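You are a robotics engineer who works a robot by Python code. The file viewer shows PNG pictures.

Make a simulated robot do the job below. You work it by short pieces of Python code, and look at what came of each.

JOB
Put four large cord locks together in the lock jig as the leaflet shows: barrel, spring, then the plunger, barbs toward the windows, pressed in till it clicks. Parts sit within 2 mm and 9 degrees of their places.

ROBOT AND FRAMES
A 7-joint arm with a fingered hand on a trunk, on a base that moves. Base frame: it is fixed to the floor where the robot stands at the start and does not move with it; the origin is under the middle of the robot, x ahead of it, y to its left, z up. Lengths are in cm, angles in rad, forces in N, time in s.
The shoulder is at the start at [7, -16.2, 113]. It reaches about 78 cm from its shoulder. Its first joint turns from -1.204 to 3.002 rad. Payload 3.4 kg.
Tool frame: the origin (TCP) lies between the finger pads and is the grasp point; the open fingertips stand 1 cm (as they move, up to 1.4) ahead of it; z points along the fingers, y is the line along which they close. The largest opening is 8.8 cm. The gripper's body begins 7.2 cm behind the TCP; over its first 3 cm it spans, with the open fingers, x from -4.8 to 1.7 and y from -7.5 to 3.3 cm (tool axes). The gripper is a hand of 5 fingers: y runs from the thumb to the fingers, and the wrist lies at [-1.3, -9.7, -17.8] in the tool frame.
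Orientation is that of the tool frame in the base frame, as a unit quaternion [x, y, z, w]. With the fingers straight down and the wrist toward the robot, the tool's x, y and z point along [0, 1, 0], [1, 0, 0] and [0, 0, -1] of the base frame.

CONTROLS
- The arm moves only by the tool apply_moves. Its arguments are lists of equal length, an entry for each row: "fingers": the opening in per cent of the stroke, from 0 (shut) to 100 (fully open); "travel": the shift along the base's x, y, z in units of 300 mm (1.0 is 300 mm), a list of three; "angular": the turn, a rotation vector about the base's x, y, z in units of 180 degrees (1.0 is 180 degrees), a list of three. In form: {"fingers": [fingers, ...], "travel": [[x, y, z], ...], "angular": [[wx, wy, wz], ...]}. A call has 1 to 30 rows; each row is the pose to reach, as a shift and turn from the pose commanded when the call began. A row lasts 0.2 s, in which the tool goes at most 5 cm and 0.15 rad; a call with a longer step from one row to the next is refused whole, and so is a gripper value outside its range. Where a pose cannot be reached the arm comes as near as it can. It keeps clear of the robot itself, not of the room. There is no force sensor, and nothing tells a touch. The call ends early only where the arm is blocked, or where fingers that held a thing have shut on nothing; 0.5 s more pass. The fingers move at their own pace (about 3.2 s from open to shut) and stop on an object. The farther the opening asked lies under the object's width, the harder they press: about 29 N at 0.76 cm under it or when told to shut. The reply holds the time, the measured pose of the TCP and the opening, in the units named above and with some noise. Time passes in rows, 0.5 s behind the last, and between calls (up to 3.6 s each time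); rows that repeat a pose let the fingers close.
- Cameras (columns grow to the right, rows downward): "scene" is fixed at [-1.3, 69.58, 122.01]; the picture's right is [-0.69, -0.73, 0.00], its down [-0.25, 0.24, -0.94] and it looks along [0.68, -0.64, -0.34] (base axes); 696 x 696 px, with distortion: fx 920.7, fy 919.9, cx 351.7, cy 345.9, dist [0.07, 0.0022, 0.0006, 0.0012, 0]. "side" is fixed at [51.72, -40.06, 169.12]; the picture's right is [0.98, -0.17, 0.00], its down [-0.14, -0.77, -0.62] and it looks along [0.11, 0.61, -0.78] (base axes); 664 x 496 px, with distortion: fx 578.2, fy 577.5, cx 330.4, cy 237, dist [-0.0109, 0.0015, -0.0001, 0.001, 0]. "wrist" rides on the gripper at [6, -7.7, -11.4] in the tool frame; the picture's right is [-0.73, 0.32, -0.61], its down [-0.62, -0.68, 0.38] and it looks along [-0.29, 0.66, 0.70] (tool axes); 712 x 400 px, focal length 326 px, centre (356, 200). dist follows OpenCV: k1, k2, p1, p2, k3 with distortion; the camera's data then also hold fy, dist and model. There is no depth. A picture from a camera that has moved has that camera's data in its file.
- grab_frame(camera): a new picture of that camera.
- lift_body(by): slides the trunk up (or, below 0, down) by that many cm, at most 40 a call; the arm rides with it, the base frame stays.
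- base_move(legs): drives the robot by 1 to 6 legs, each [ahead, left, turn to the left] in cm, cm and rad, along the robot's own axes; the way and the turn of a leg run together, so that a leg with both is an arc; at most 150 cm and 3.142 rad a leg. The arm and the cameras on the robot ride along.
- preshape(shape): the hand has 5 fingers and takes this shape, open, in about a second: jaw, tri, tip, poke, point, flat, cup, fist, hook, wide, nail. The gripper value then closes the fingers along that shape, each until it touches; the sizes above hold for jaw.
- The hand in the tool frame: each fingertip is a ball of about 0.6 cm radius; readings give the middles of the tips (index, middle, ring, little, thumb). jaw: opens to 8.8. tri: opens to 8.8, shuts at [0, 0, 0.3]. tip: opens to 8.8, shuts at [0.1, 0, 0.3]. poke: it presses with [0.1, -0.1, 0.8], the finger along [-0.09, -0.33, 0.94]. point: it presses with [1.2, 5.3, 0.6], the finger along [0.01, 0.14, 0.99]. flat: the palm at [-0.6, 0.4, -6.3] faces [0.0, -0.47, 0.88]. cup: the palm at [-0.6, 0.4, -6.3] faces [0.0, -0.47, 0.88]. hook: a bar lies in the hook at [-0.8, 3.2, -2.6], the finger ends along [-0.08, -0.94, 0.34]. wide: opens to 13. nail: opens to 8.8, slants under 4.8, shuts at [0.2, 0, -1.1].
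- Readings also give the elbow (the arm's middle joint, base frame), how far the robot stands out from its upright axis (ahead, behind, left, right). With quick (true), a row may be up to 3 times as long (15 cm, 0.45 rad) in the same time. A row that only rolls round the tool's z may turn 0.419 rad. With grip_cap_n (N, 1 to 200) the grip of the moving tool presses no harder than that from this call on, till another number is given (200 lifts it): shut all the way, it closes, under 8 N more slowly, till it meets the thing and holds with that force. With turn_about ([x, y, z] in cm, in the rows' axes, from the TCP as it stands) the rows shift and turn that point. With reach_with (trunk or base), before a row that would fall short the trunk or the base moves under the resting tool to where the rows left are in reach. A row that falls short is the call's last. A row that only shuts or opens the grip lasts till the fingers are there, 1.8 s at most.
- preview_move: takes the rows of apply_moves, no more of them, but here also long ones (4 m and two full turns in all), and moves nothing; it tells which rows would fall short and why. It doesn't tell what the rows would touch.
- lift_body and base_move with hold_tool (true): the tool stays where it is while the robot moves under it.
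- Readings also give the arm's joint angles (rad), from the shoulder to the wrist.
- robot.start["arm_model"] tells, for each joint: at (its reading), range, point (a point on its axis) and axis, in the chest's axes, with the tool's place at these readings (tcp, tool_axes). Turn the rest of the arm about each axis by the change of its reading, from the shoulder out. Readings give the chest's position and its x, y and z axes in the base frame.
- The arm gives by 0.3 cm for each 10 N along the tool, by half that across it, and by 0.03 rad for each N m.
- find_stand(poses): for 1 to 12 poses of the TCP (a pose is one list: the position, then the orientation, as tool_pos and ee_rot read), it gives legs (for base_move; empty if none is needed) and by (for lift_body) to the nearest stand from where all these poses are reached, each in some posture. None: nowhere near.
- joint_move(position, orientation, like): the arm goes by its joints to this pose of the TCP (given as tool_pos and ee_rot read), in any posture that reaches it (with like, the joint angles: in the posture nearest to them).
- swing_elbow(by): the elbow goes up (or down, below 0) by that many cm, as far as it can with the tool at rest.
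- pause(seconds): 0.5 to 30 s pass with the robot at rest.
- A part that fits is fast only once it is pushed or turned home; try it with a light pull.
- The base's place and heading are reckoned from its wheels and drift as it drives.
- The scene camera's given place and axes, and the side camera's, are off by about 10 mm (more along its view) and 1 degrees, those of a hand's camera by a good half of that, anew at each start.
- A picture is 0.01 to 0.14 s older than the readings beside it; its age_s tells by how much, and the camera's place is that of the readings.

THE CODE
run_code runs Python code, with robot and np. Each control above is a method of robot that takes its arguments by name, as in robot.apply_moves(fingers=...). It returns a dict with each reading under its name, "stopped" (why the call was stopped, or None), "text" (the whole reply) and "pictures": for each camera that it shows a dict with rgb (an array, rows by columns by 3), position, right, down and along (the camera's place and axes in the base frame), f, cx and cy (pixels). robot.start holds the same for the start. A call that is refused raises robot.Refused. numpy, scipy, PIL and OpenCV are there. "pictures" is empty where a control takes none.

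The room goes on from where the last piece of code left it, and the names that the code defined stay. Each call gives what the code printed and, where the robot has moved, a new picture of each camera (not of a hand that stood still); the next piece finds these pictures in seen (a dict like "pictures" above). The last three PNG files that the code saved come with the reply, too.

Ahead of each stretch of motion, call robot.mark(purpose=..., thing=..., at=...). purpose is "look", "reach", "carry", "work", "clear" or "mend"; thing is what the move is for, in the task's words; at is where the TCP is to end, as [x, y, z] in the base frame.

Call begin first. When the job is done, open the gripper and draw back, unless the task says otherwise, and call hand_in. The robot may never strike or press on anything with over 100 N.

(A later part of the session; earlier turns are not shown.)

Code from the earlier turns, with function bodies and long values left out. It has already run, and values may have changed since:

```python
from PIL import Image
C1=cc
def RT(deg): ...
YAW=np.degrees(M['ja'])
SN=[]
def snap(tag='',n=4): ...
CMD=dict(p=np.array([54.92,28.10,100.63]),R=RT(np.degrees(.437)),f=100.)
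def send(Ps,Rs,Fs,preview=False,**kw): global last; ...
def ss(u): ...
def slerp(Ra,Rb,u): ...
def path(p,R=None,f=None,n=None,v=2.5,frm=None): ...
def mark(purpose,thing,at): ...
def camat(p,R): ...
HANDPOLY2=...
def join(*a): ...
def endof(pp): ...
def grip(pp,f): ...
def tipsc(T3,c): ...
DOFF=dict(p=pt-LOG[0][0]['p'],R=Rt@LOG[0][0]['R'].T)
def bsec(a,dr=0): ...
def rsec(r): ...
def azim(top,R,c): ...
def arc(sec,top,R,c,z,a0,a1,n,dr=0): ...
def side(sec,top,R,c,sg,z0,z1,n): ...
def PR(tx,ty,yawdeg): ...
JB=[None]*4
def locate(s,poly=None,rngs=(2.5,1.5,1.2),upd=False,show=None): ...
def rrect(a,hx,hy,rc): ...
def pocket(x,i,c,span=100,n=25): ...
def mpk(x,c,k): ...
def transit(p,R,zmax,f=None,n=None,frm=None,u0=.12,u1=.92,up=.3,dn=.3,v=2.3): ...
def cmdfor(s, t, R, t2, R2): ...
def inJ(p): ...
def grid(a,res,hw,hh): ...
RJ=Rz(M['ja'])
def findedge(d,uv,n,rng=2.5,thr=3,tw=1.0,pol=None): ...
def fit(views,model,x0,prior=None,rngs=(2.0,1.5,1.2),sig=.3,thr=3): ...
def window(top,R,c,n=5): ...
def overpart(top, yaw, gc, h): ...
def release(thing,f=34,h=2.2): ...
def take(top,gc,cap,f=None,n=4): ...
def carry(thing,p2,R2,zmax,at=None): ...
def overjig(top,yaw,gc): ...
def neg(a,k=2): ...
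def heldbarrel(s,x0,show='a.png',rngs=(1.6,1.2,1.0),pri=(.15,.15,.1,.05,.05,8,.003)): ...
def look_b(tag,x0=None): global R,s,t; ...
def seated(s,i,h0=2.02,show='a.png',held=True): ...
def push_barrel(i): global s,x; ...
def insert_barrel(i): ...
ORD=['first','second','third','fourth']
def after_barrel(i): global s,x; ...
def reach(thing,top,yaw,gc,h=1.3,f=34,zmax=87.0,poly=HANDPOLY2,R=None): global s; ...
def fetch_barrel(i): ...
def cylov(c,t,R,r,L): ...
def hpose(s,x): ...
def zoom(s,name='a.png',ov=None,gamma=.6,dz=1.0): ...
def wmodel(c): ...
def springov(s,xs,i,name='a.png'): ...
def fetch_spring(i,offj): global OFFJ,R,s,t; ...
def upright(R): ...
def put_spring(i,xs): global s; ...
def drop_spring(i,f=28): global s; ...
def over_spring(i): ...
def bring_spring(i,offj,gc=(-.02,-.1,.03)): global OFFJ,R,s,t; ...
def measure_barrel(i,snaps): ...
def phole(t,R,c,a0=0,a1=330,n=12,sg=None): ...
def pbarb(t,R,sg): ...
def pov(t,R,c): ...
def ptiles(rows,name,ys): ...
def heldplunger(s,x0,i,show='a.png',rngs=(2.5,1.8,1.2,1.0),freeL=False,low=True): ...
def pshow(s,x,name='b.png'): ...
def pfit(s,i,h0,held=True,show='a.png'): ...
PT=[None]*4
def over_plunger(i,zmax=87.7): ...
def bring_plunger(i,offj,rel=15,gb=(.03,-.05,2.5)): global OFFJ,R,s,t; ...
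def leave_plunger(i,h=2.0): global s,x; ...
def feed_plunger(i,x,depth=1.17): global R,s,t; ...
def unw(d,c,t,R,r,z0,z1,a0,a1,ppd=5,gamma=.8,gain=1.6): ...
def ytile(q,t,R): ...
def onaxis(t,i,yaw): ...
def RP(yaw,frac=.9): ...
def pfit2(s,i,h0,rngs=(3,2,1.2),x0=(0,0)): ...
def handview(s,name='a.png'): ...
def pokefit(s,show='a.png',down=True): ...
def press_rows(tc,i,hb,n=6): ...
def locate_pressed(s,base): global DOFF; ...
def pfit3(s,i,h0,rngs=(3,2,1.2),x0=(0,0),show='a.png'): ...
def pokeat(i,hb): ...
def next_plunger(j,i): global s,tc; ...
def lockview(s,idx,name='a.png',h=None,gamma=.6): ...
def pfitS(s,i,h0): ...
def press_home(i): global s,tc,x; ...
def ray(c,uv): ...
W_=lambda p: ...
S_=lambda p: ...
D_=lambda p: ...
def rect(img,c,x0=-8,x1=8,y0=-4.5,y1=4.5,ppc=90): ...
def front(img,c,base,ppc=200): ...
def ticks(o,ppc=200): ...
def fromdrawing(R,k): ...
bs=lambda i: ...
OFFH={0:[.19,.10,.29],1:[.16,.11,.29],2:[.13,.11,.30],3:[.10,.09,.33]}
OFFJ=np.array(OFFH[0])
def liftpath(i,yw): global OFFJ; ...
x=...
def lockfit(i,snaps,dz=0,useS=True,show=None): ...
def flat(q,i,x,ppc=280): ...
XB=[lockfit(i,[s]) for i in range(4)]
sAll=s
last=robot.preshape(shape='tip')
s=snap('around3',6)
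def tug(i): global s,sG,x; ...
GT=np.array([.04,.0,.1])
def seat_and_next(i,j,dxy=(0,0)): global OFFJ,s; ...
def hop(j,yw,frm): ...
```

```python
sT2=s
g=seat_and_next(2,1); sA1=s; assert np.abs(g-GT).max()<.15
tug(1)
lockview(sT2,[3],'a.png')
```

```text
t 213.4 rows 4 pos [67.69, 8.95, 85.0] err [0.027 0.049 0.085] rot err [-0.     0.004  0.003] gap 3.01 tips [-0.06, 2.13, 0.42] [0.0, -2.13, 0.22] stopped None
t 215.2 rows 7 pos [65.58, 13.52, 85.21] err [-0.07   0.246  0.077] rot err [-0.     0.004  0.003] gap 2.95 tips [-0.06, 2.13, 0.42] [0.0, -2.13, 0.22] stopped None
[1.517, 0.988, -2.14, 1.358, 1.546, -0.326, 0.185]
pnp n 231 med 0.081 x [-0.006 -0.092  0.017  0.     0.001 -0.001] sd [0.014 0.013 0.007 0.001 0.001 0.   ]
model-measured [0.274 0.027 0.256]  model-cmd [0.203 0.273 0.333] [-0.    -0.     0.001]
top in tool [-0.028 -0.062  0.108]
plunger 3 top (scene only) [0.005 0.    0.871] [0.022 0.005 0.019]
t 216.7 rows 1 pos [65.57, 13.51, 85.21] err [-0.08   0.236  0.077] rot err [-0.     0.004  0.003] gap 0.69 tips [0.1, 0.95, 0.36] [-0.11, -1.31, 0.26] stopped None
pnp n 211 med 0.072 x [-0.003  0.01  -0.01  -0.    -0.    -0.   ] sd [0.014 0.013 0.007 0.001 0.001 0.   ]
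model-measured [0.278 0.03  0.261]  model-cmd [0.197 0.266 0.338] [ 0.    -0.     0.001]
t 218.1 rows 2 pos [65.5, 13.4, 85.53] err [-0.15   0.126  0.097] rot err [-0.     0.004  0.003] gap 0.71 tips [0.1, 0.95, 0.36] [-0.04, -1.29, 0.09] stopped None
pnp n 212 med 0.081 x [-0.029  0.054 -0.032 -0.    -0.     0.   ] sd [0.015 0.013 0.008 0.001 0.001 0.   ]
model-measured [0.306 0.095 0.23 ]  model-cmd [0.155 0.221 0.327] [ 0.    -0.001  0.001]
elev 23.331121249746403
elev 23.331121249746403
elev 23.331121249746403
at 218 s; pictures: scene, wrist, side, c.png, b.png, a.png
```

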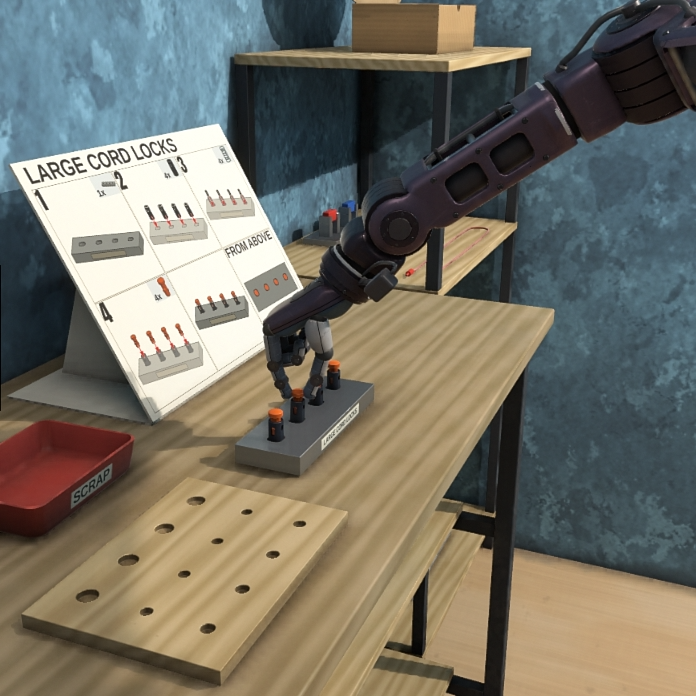

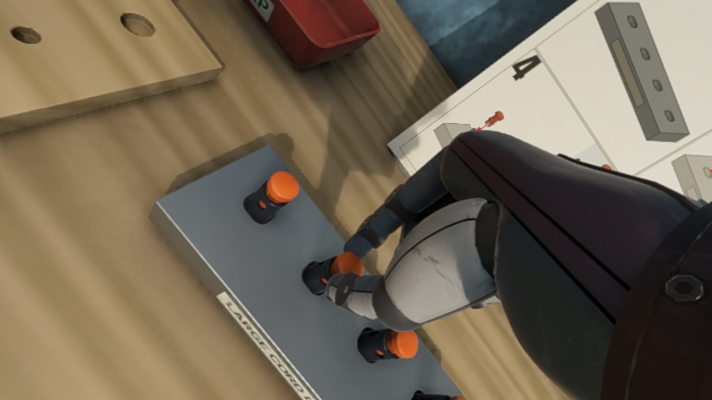

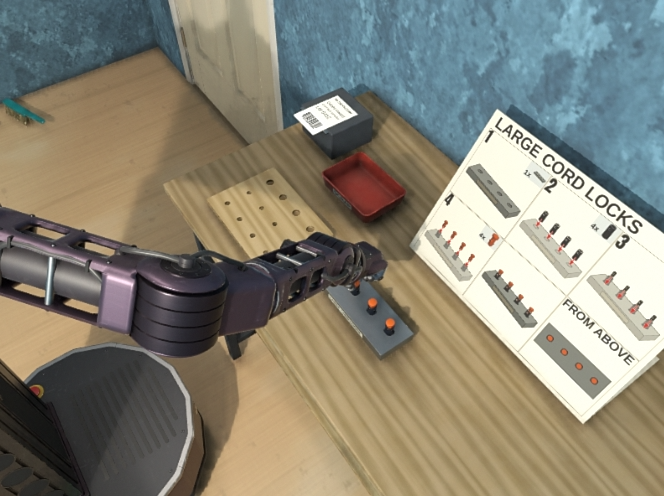

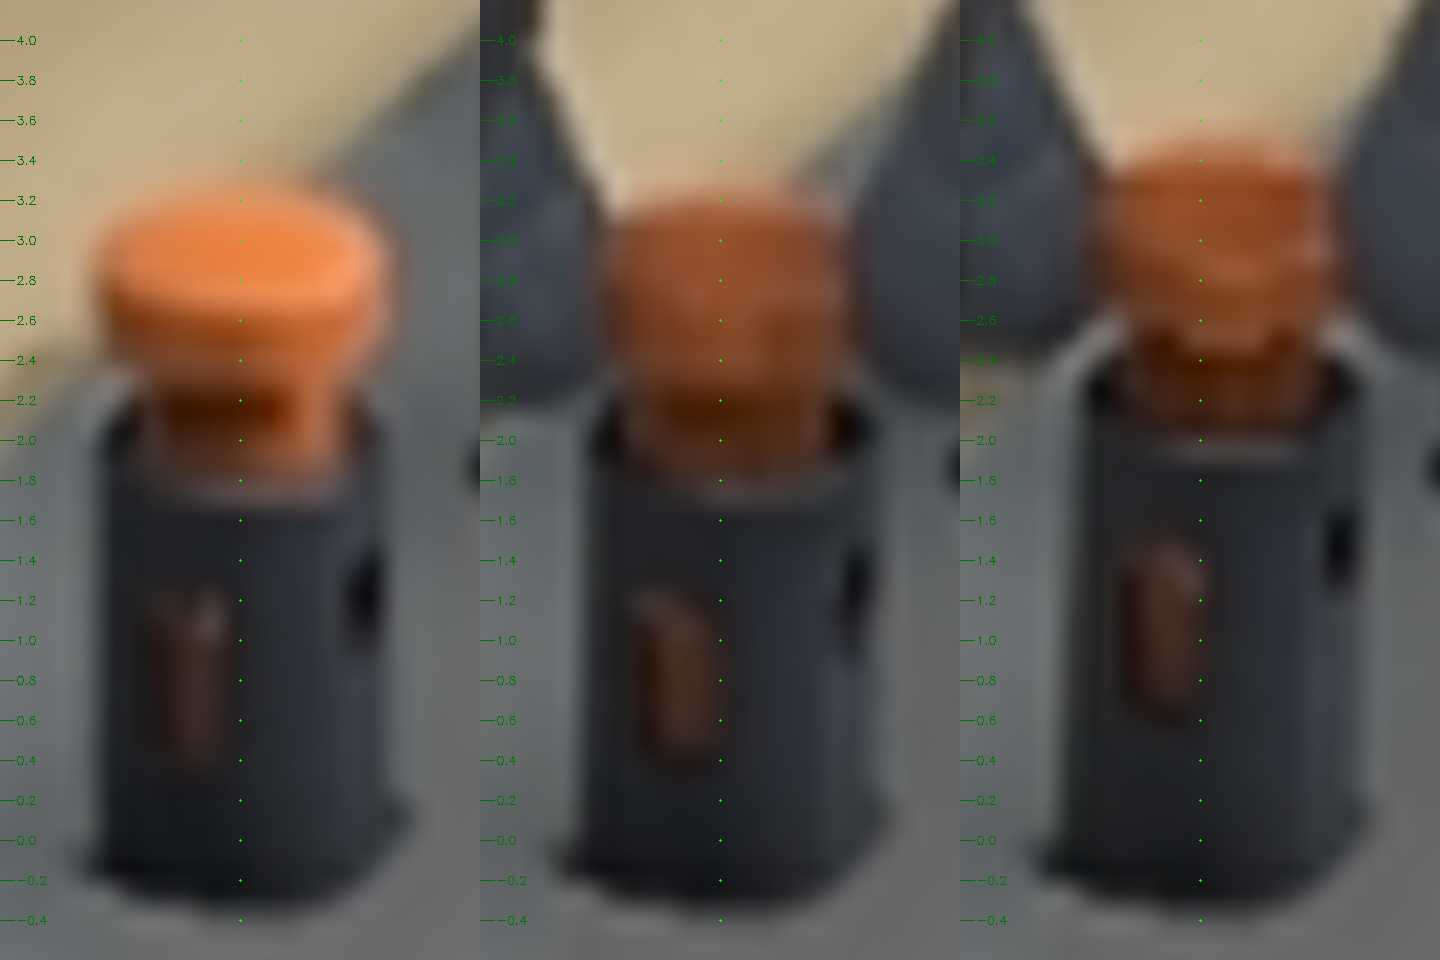

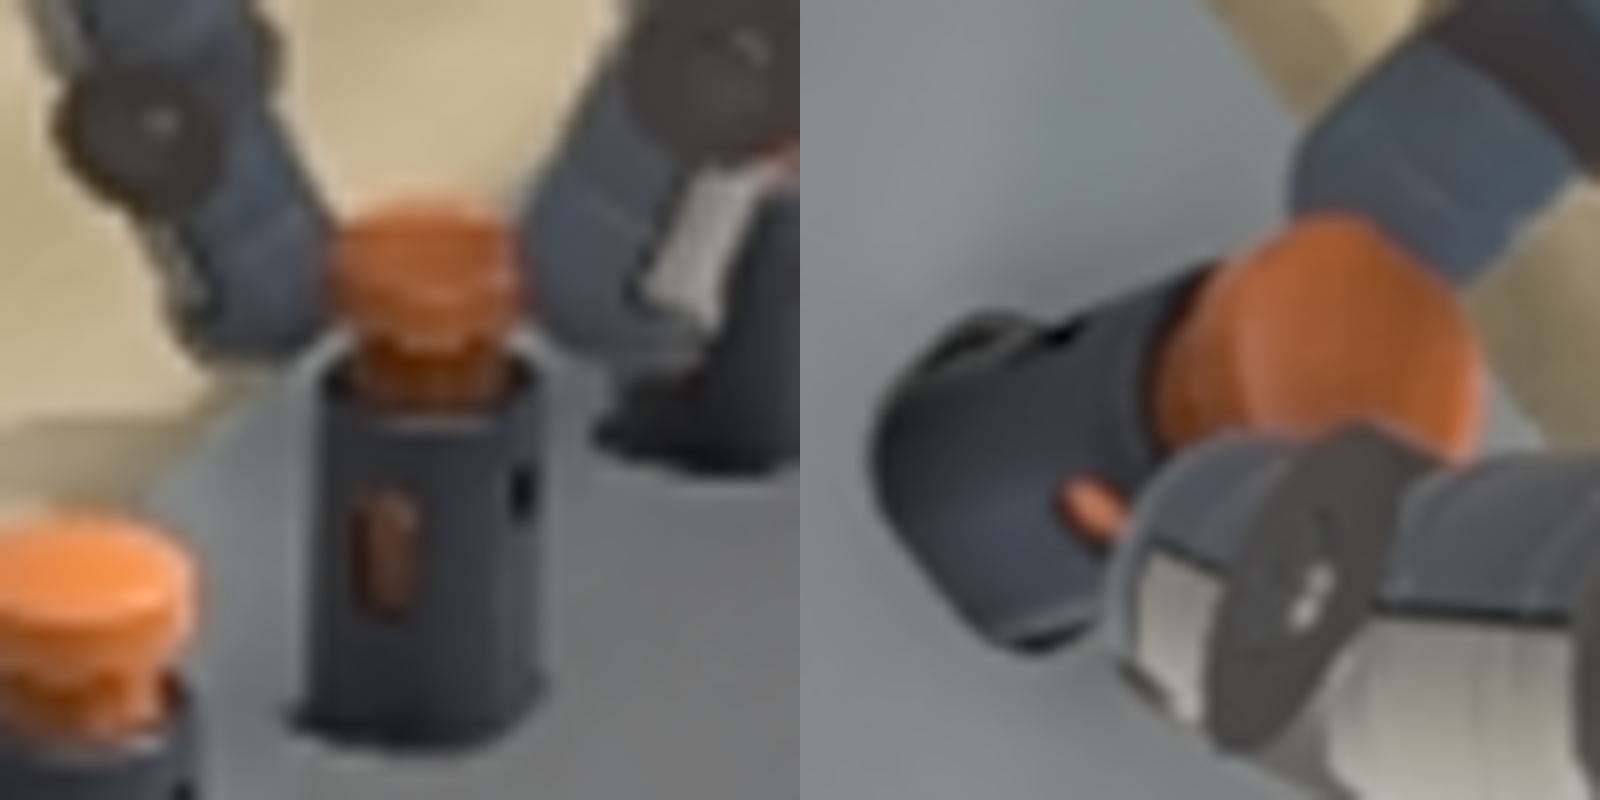

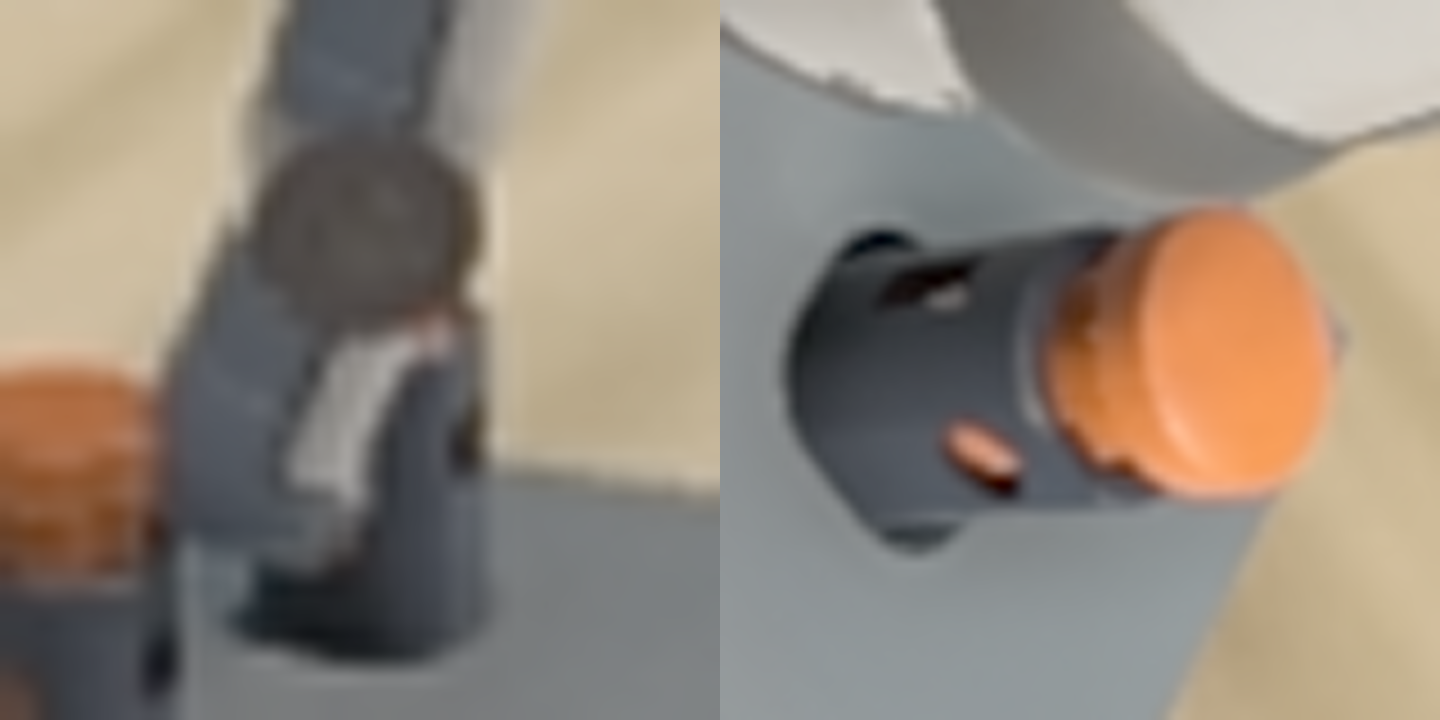

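```python
sT1=s; x=pfit(s,1,1.2)
g=seat_and_next(1,0,np.clip(np.array([.03,0])-x[:2],-.13,.13)); sA0=s; assert np.abs(g-GT).max()<.15
tug(0); x=pfit(s,0,1.2)
```

```text
plunger top over bore [-0.041 -0.078  1.113] [0.023 0.012 0.023]
t 220.1 rows 4 pos [65.54, 13.38, 85.2] err [-0.143  0.006  0.187] rot err [-0.     0.004  0.003] gap 3.09 tips [0.04, 2.17, 0.27] [0.06, -2.08, 0.15] stopped None
t 221.9 rows 7 pos [63.5, 17.62, 85.11] err [-0.12   0.047  0.047] rot err [-0.     0.004  0.003] gap 3.09 tips [0.04, 2.17, 0.27] [0.06, -2.08, 0.15] stopped None
[1.484, 0.956, -2.066, 1.473, 1.178, -0.405, 0.574]
pnp n 223 med 0.081 x [-0.023  0.107 -0.058 -0.002  0.    -0.   ] sd [0.015 0.011 0.007 0.001 0.001 0.   ]
model-measured [0.28  0.133 0.279]  model-cmd [0.16  0.18  0.325] [ 0.002 -0.001  0.002]
top in tool [0.054 0.101 0.087]
plunger 2 top (scene only) [0.058 0.    0.87 ] [0.02  0.005 0.018]
t 223.7 rows 1 pos [63.51, 17.6, 85.12] err [-0.11   0.027  0.057] rot err [-0.     0.004  0.003] gap 0.89 tips [0.05, 1.01, 0.42] [0.05, -1.3, 0.42] stopped None

Python died in this piece (out of memory, or a crash in a library). The names are as they were before it; the robot is as its last call left it.
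at 224 s; pictures: scene, wrist, side, a.png, b.png
```

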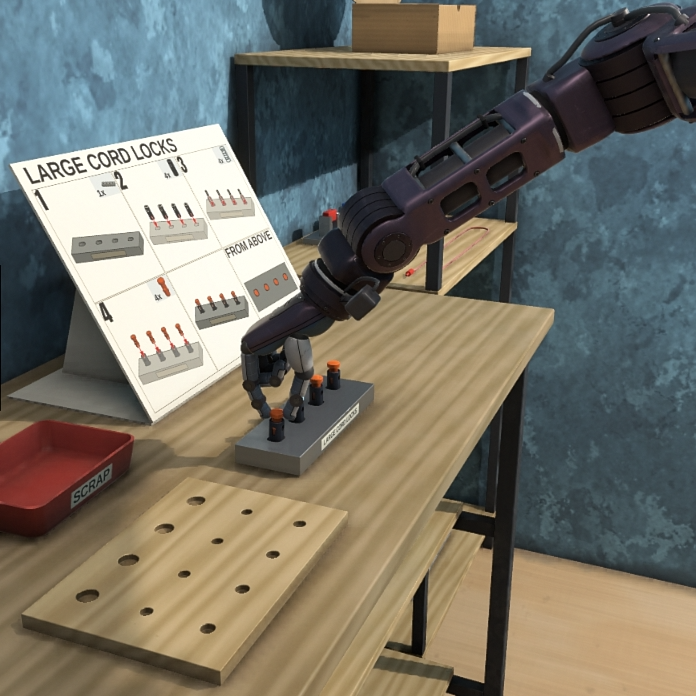

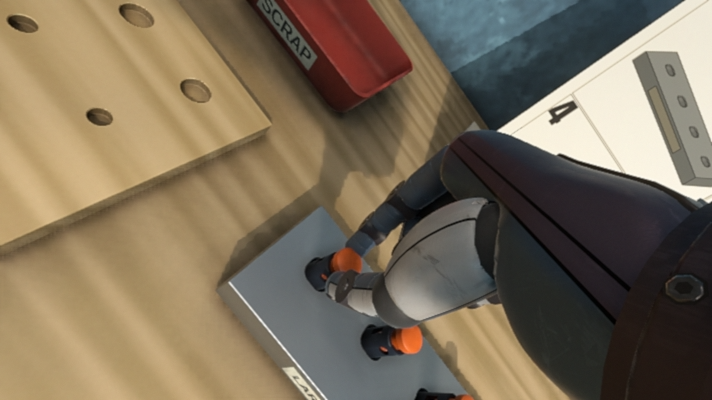

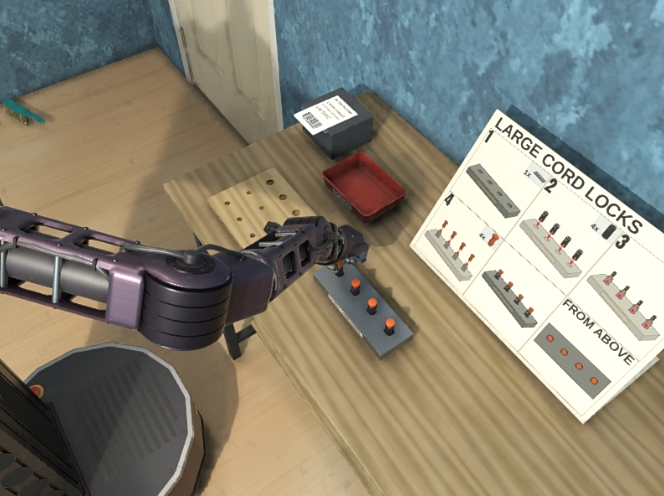

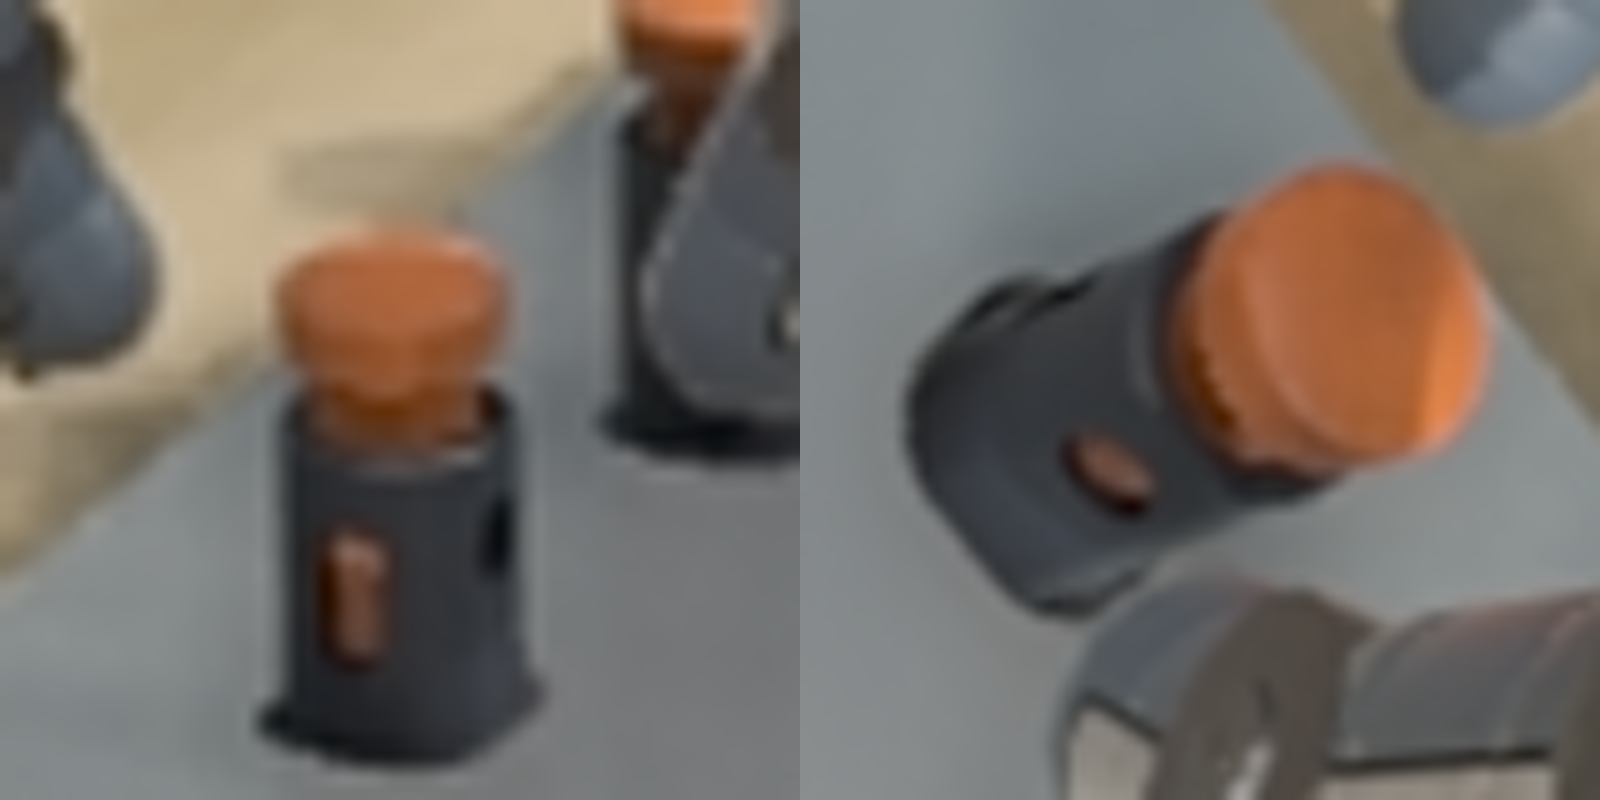

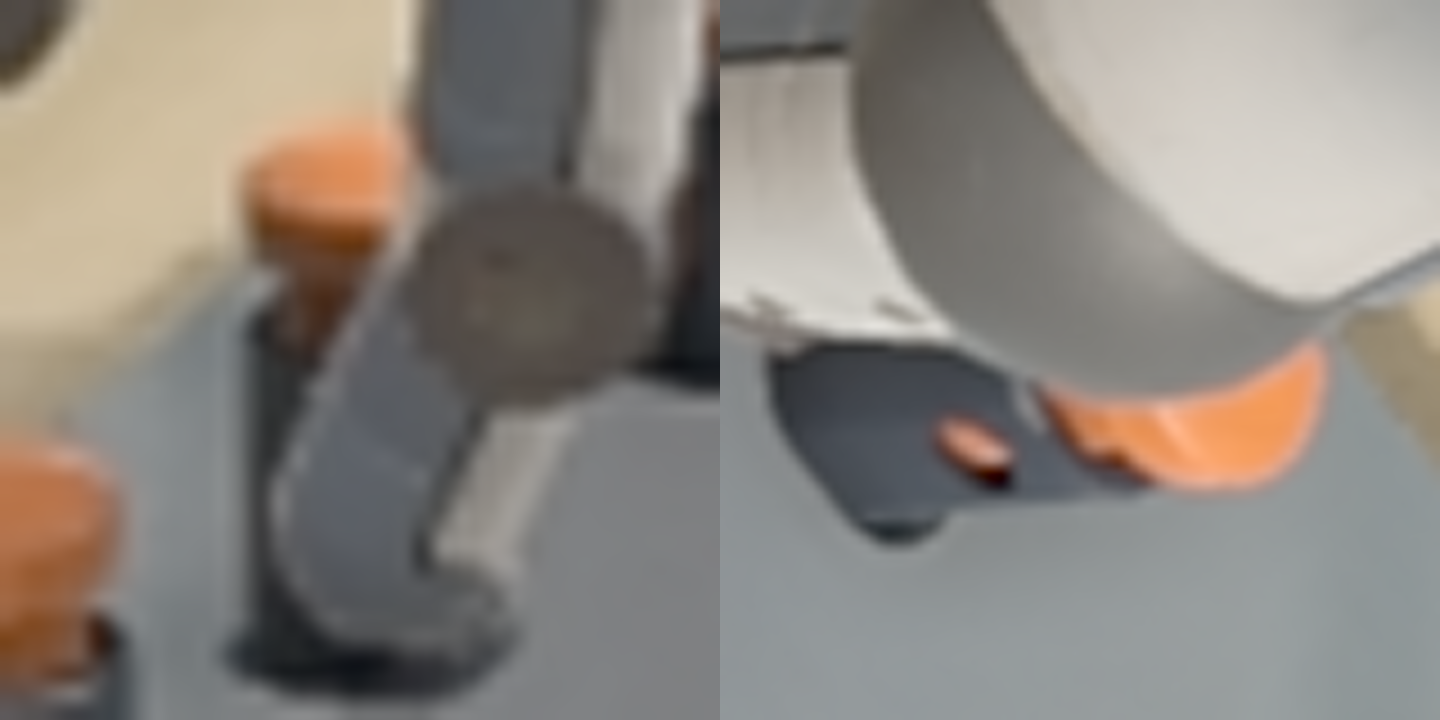

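```python
import gc
for k in range(1,len(SN)):
    if SN[k] is not sAll and k!=60: SN[k]={'tag':SN[k]['tag']}
gc.collect()
sT1=s
OFFJ=DOFF['p']+np.array(OFFH[0])-OFFH[1]; CMD.update(p=overjig(PT[0],YAW+16,GT),R=RT(YAW+16),f=0.); print(CMD['p'],np.array([63.51,17.6,85.12])-[-.11,.027,.057])
last=dict(last); last['tool_pos']=[63.51,17.6,85.12]; ft=[list(v) for v in last['fingertips']]; ft[0]=[.05,1.01,.42]; ft[4]=[.05,-1.3,.42]; last['fingertips']=ft
print(send([CMD['p']],[CMD['R']],[0],preview=True)['text'], CMD['p']+CMD['R']@ft[0])
DOFF.update(p=np.array([.16,.18,.325]))
sG=snap('gripT0',6); locate(sG,upd=True,rngs=(4,2.5,1.5,1.2)); x=pfit(sG,0,.9)
```

```text
[63.62  17.573 85.063] [63.62  17.573 85.063]
every row is in reach
fingertips at the last pose, as now bent (base frame): [[64.2, 18.3, 84.8], [63.8, 16.9, 89.6], [64.4, 15.6, 90.2], [64.9, 14.9, 90.7], [62.5, 16.8, 84.9]] [64.355 18.267 84.643]

Python died in this piece (out of memory, or a crash in a library). The names are as they were before it; the robot is as its last call left it.
at 224 s; pictures: scene, wrist, side
```

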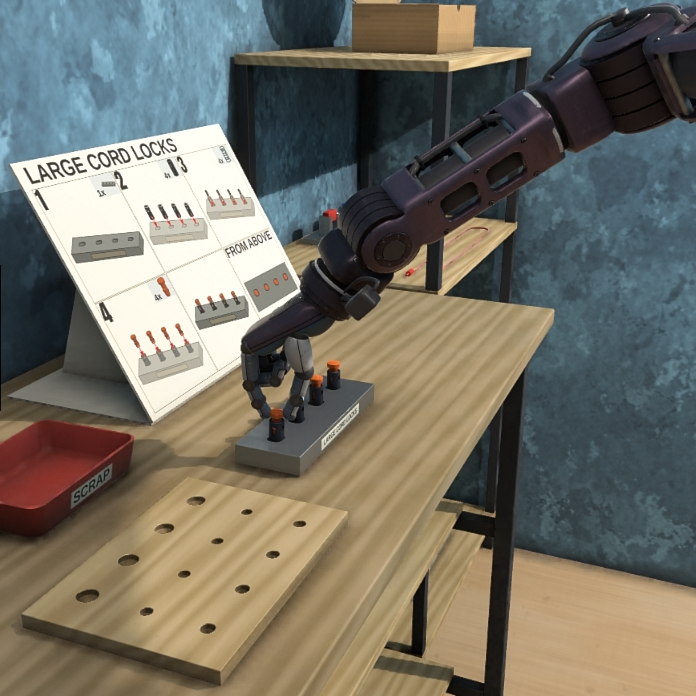

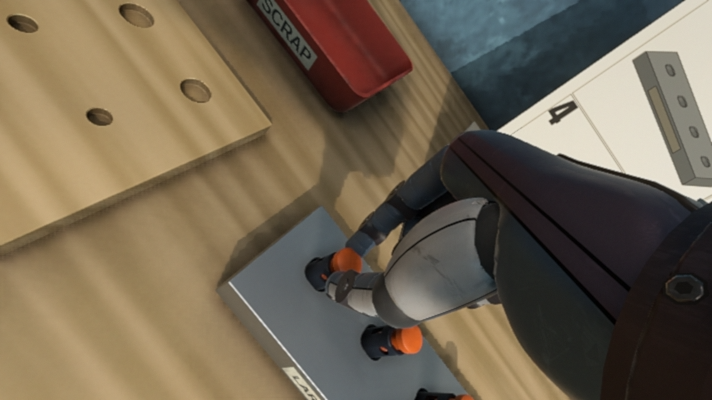

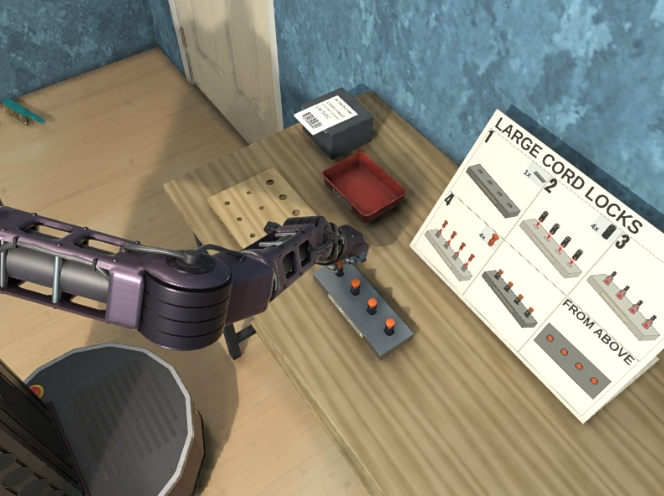

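```python
import gc,resource
for k in range(1,len(SN)):
    if SN[k] is not sAll and k!=60: SN[k]={'tag':SN[k]['tag']}
gc.collect()
sT1=s
OFFJ=DOFF['p']+np.array(OFFH[0])-OFFH[1]; CMD.update(p=overjig(PT[0],YAW+16,GT),R=RT(YAW+16),f=0.); print(CMD['p'])
last=dict(last); last['tool_pos']=[63.51,17.6,85.12]; ft=[list(v) for v in last['fingertips']]; ft[0]=[.05,1.01,.42]; ft[4]=[.05,-1.3,.42]; last['fingertips']=ft
DOFF.update(p=np.array([.16,.18,.325]))
print('peak MB',resource.getrusage(resource.RUSAGE_SELF).ru_maxrss/1024)
```

```text
[63.62  17.573 85.063]
peak MB 7546.0
at 224 s; pictures: none, as the robot has not moved
```

```python
print('peak MB',resource.getrusage(resource.RUSAGE_SELF).ru_maxrss/1024)
def avg(cam,n=8):
    acc=0
    for i in range(n):
        p=robot.grab_frame(camera=cam)['pictures'][cam]; acc=acc+p['rgb'].astype(np.float32)
    d=dict(p); d['f32']=acc/n; d['rgb']=np.clip(d['f32']+.5,0,255).astype(np.uint8); return d
sG=snap('gripT0',3); locate(sG,upd=True,rngs=(4,2.5,1.5,1.2)); x=pfit(sG,0,.9)
print('peak MB',resource.getrusage(resource.RUSAGE_SELF).ru_maxrss/1024)
```

```text
peak MB 7546.0
pnp n 200 med 0.078 x [ 0.026  0.043 -0.002 -0.002  0.    -0.   ] sd [0.016 0.011 0.007 0.001 0.001 0.   ]
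model-measured [0.288 0.133 0.274]  model-cmd [0.178 0.16  0.331] [ 0.002 -0.001  0.002]
plunger top over bore [-0.078 -0.007  0.818] [0.021 0.01  0.022]
peak MB 7552.625
at 224 s; pictures: a.png
```

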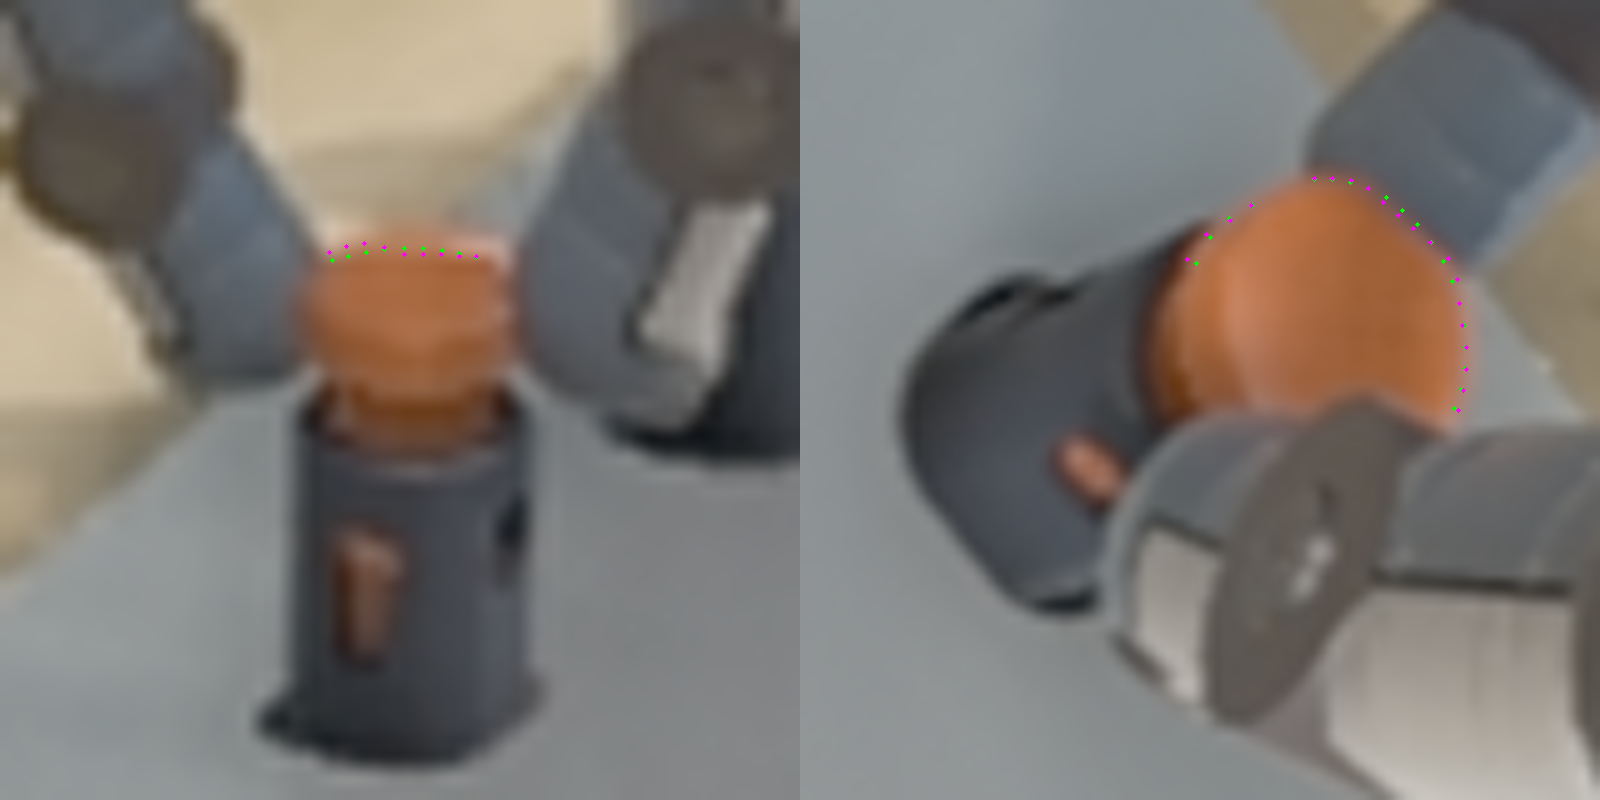

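```python
n=0
for v in list(globals().values())+SN:
    if isinstance(v,dict):
        for d_ in [v]+[w for w in v.values() if isinstance(w,dict)]:
            if 'ims' in d_ and 'f32' in d_: del d_['ims']; n+=1
gc.collect(); print(n)
mark('work','first plunger',CMD['p']+[0,0,.3]); r=send(*path(CMD['p']+RJ@[.06,0,.3],n=2))
```

```text
63
t 224.3 rows 2 pos [63.62, 17.66, 85.45] err [-0.054  0.062  0.087] rot err [-0.     0.004  0.003] gap 0.88 tips [0.05, 1.01, 0.42] [0.05, -1.3, 0.42] stopped None
at 224 s; pictures: scene, wrist, side
```

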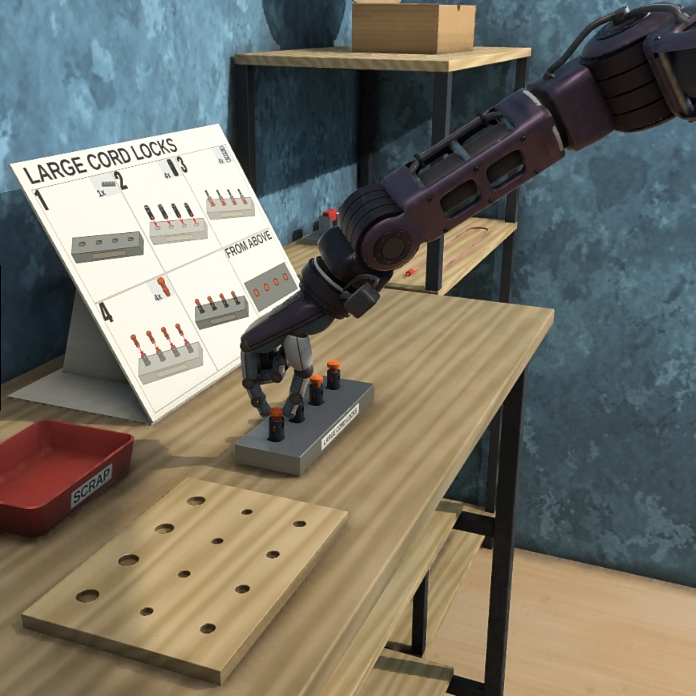

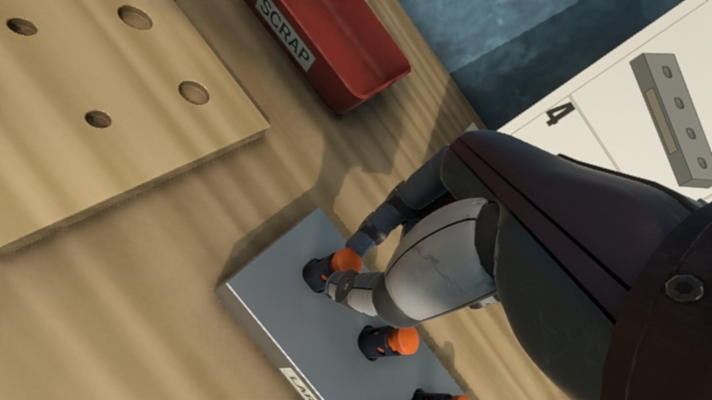

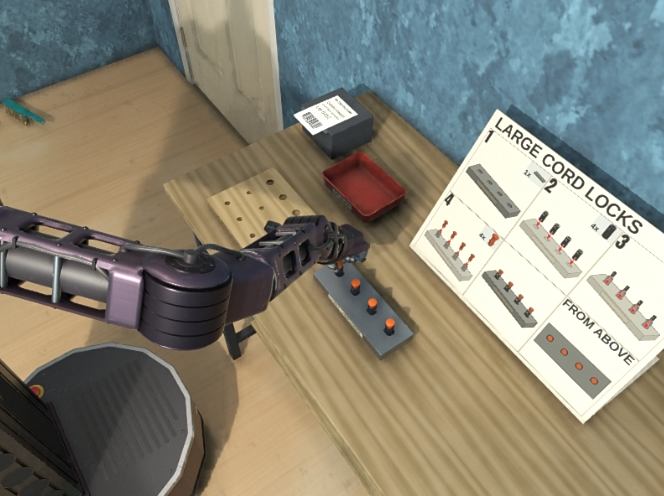

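```python
s=snap('tug0',3); locate(s,upd=False,rngs=(4,2.5,1.5,1.2)); x=pfit(s,0,1.15)
Image.fromarray(np.hstack([front(q['S']['f32'],C1['S'],bs(0)) for q in (sAll,sG,s)])).save('c.png'); print('peak MB',resource.getrusage(resource.RUSAGE_SELF).ru_maxrss/1024)
```

```text
pnp n 200 med 0.078 x [-0.075  0.047  0.067  0.001 -0.     0.   ] sd [0.016 0.012 0.008 0.001 0.001 0.   ]
model-measured [0.223 0.081 0.136]  model-cmd [0.168 0.143 0.222] [ 0.001 -0.001  0.002]
plunger top over bore [-0.084 -0.005  1.05 ] [0.017 0.009 0.016]
elev 24.417886967983904
elev 24.417886967983904
elev 24.417886967983904
peak MB 7552.625
at 224 s; pictures: a.png, c.png
```

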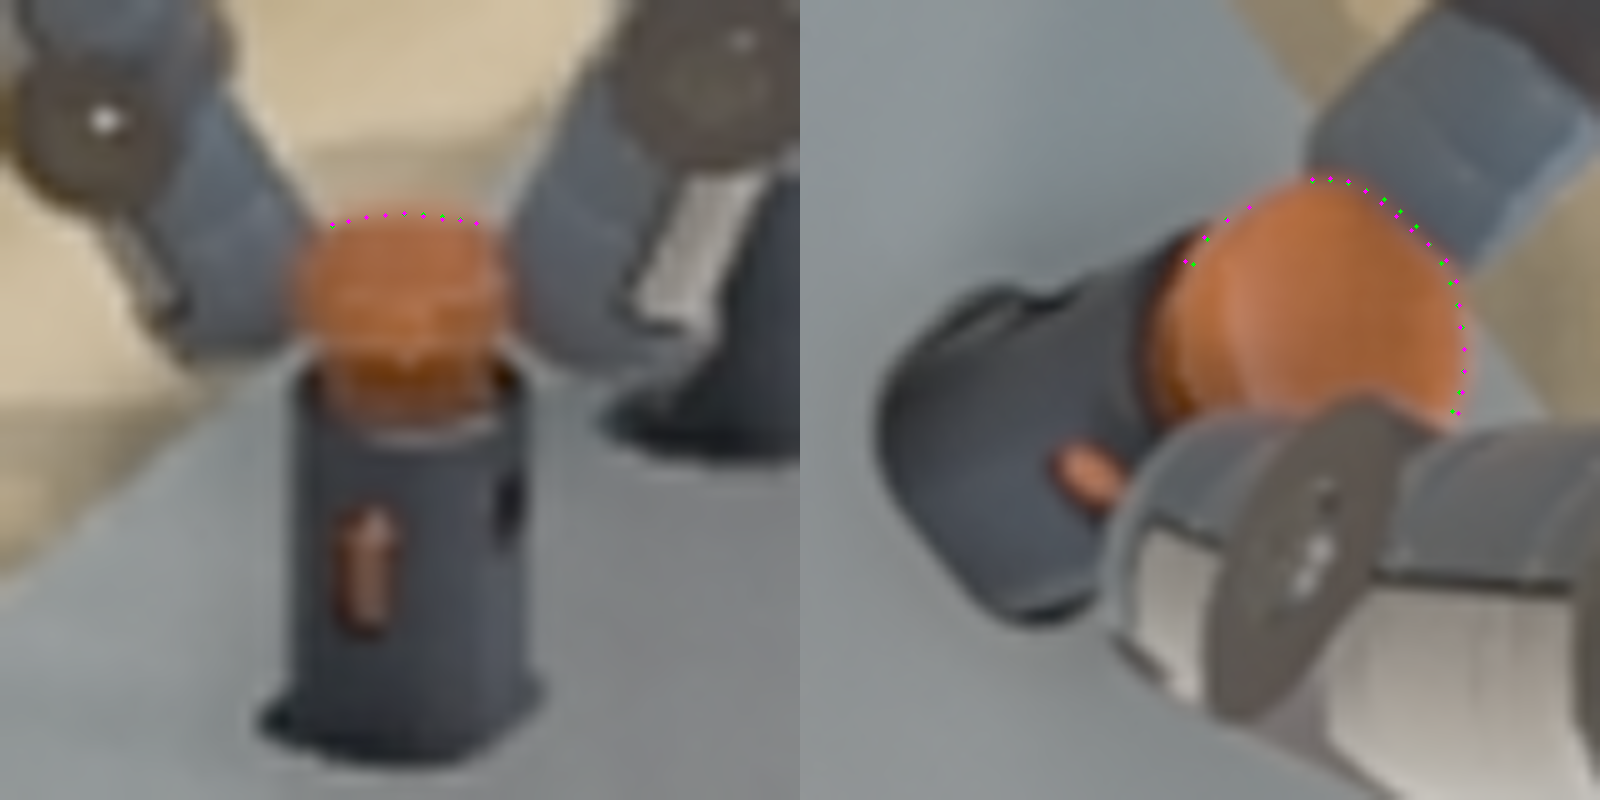

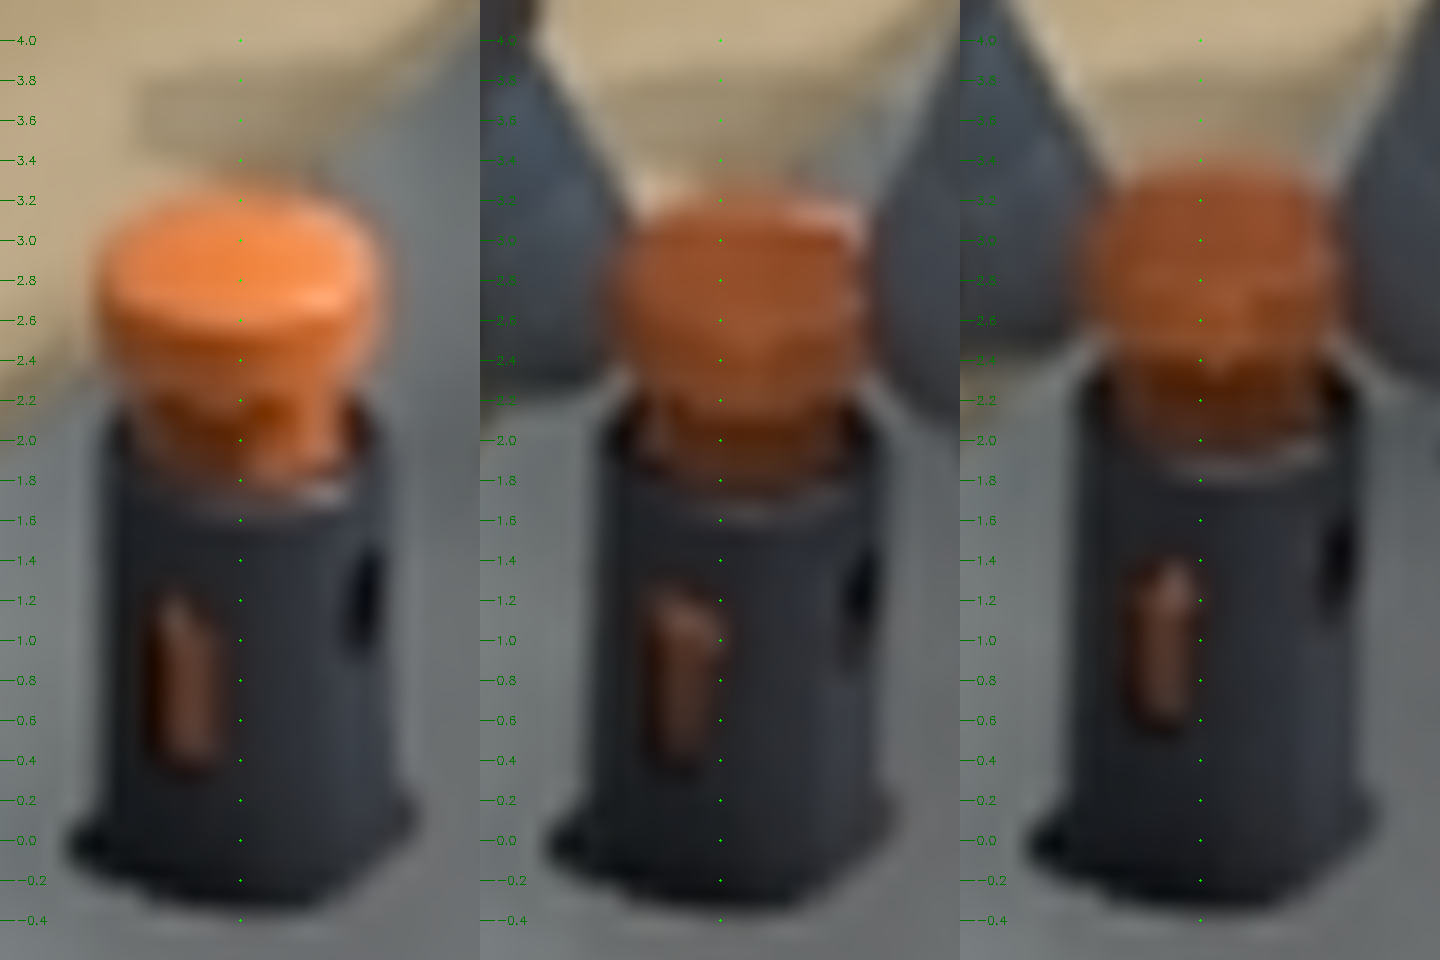

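```python
seat_and_next(0,None,(.06,0))
pf=JB[3]+RJ@[-.5,-.5,8]-DOFF['p']; cf=camat(pf+DOFF['p'],CMD['R']); print([cf.proj(b).round() for b in JB])
p0=CMD['p']; a=([p0+[0,0,.6],p0+[0,0,1.8]],[CMD['R']]*2,[36,45]); n=8
b=([np.r_[(p0+(pf-p0)*ss(k/n))[:2],p0[2]+1.8+(pf[2]-p0[2]-1.8)*np.sin(k/n*np.pi/2)] for k in range(1,n+1)],[CMD['R']]*n,[100]*n)
pp=join(a,b); pv=send(*pp,preview=True)['text']; assert pv.startswith('every row'),pv
mark('clear','cord locks',pf); r=send(*pp,grip_cap_n=200)
```

```text
t 226.3 rows 4 pos [63.61, 17.67, 85.16] err [-0.119  0.047  0.217] rot err [-0.     0.004  0.003] gap 2.66 tips [-0.08, 2.13, 0.44] [-0.02, -2.08, 0.3] stopped None
[array([131., 100.]), array([183., 164.]), array([232., 225.]), array([279., 282.])]
t 228.8 rows 10 pos [69.32, 3.88, 92.25] err [-0.029 -0.068  0.173] rot err [-0.     0.004  0.003] gap 8.12 tips [-0.03, 4.89, 0.17] [0.04, -5.02, 0.08] stopped None
at 229 s; pictures: scene, wrist, side
```

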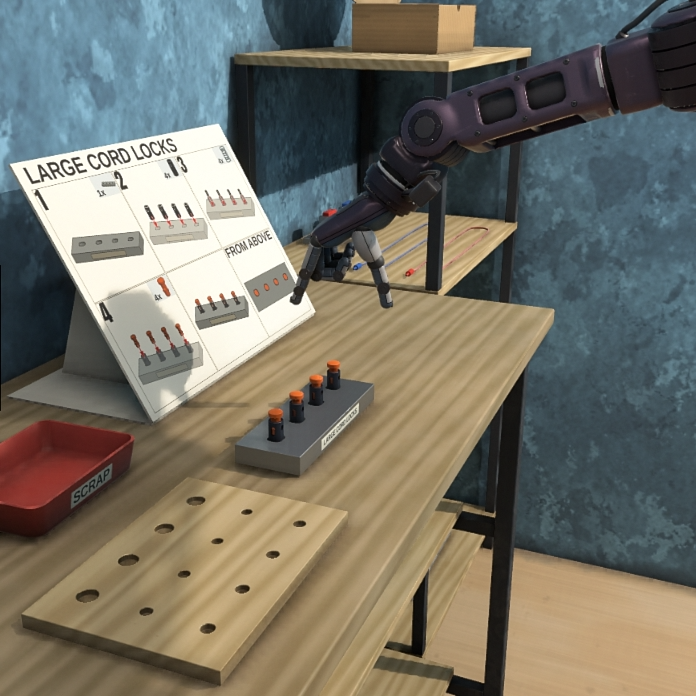

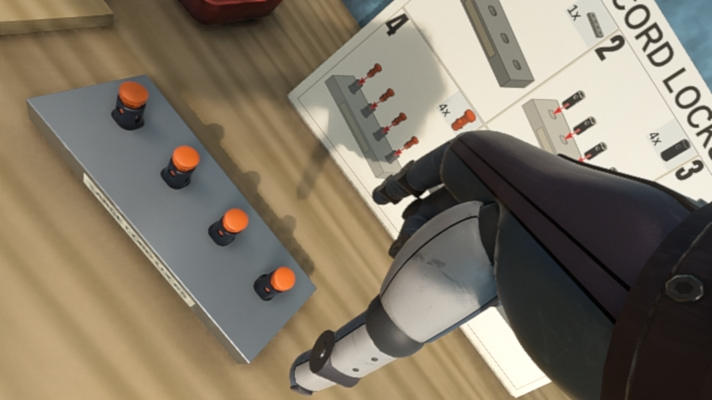

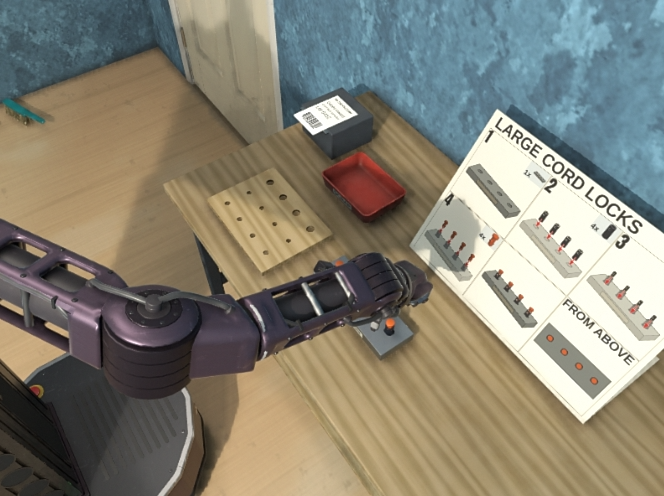

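```python
DOFF.update(p=np.array([.13,.15,.35])); s=snap('final',5); locate(s,HANDPOLY2,upd=True,rngs=(4,2.5,1.5,1.2))
for i in range(4): pfit2(s,i,.9,x0=(.03,0))
XF=[lockfit(i,[s]) for i in range(4)]
lockview(s,[0,1,2,3],'c.png'); Image.fromarray(np.hstack([front(s['S']['f32'],C1['S'],bs(i)) for i in range(4)])).save('a.png')
Image.fromarray(np.vstack([np.hstack([flat(q,i,np.r_[X[i][:2],2.04,0,0,0]) for i in range(4)]) for q,X in ((sAll,XB),(s,XF))])).save('b.png')
```

```text
pnp n 302 med 0.153 x [ 0.069 -0.01  -0.146  0.002 -0.001  0.001] sd [0.029 0.033 0.014 0.001 0.001 0.   ]
model-measured [0.122 0.141 0.333]  model-cmd [0.092 0.073 0.506] [-0.001 -0.002  0.001]
plunger 1 top over bore [ 0.01  -0.015  0.906] [0.011 0.012 0.01 ]
plunger 2 top over bore [0.046 0.044 0.938] [0.012 0.01  0.011]
plunger 3 top over bore [ 0.006 -0.038  0.946] [0.012 0.009 0.011]
plunger 4 top over bore [ 0.039 -0.057  0.963] [0.012 0.009 0.012]
barrel 1 [ 0.376  7.221  2.006 -0.01  -0.002  4.963] [0.011 0.014 0.028 0.014 0.011 1.016]
barrel 2 [ 0.395  2.408  2.056  0.002 -0.01   2.394] [0.013 0.012 0.028 0.012 0.012 1.048]
barrel 3 [ 0.366 -2.404  2.075  0.045  0.003 -0.28 ] [0.015 0.014 0.036 0.018 0.014 1.449]
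barrel 4 [ 0.363 -7.173  2.13   0.054 -0.008  5.544] [0.019 0.018 0.038 0.019 0.017 1.314]
elev 24.417886967983904
elev 23.331121249746403
elev 22.331749437437026
elev 21.404181315322877
at 233 s; pictures: c.png, a.png, b.png
```

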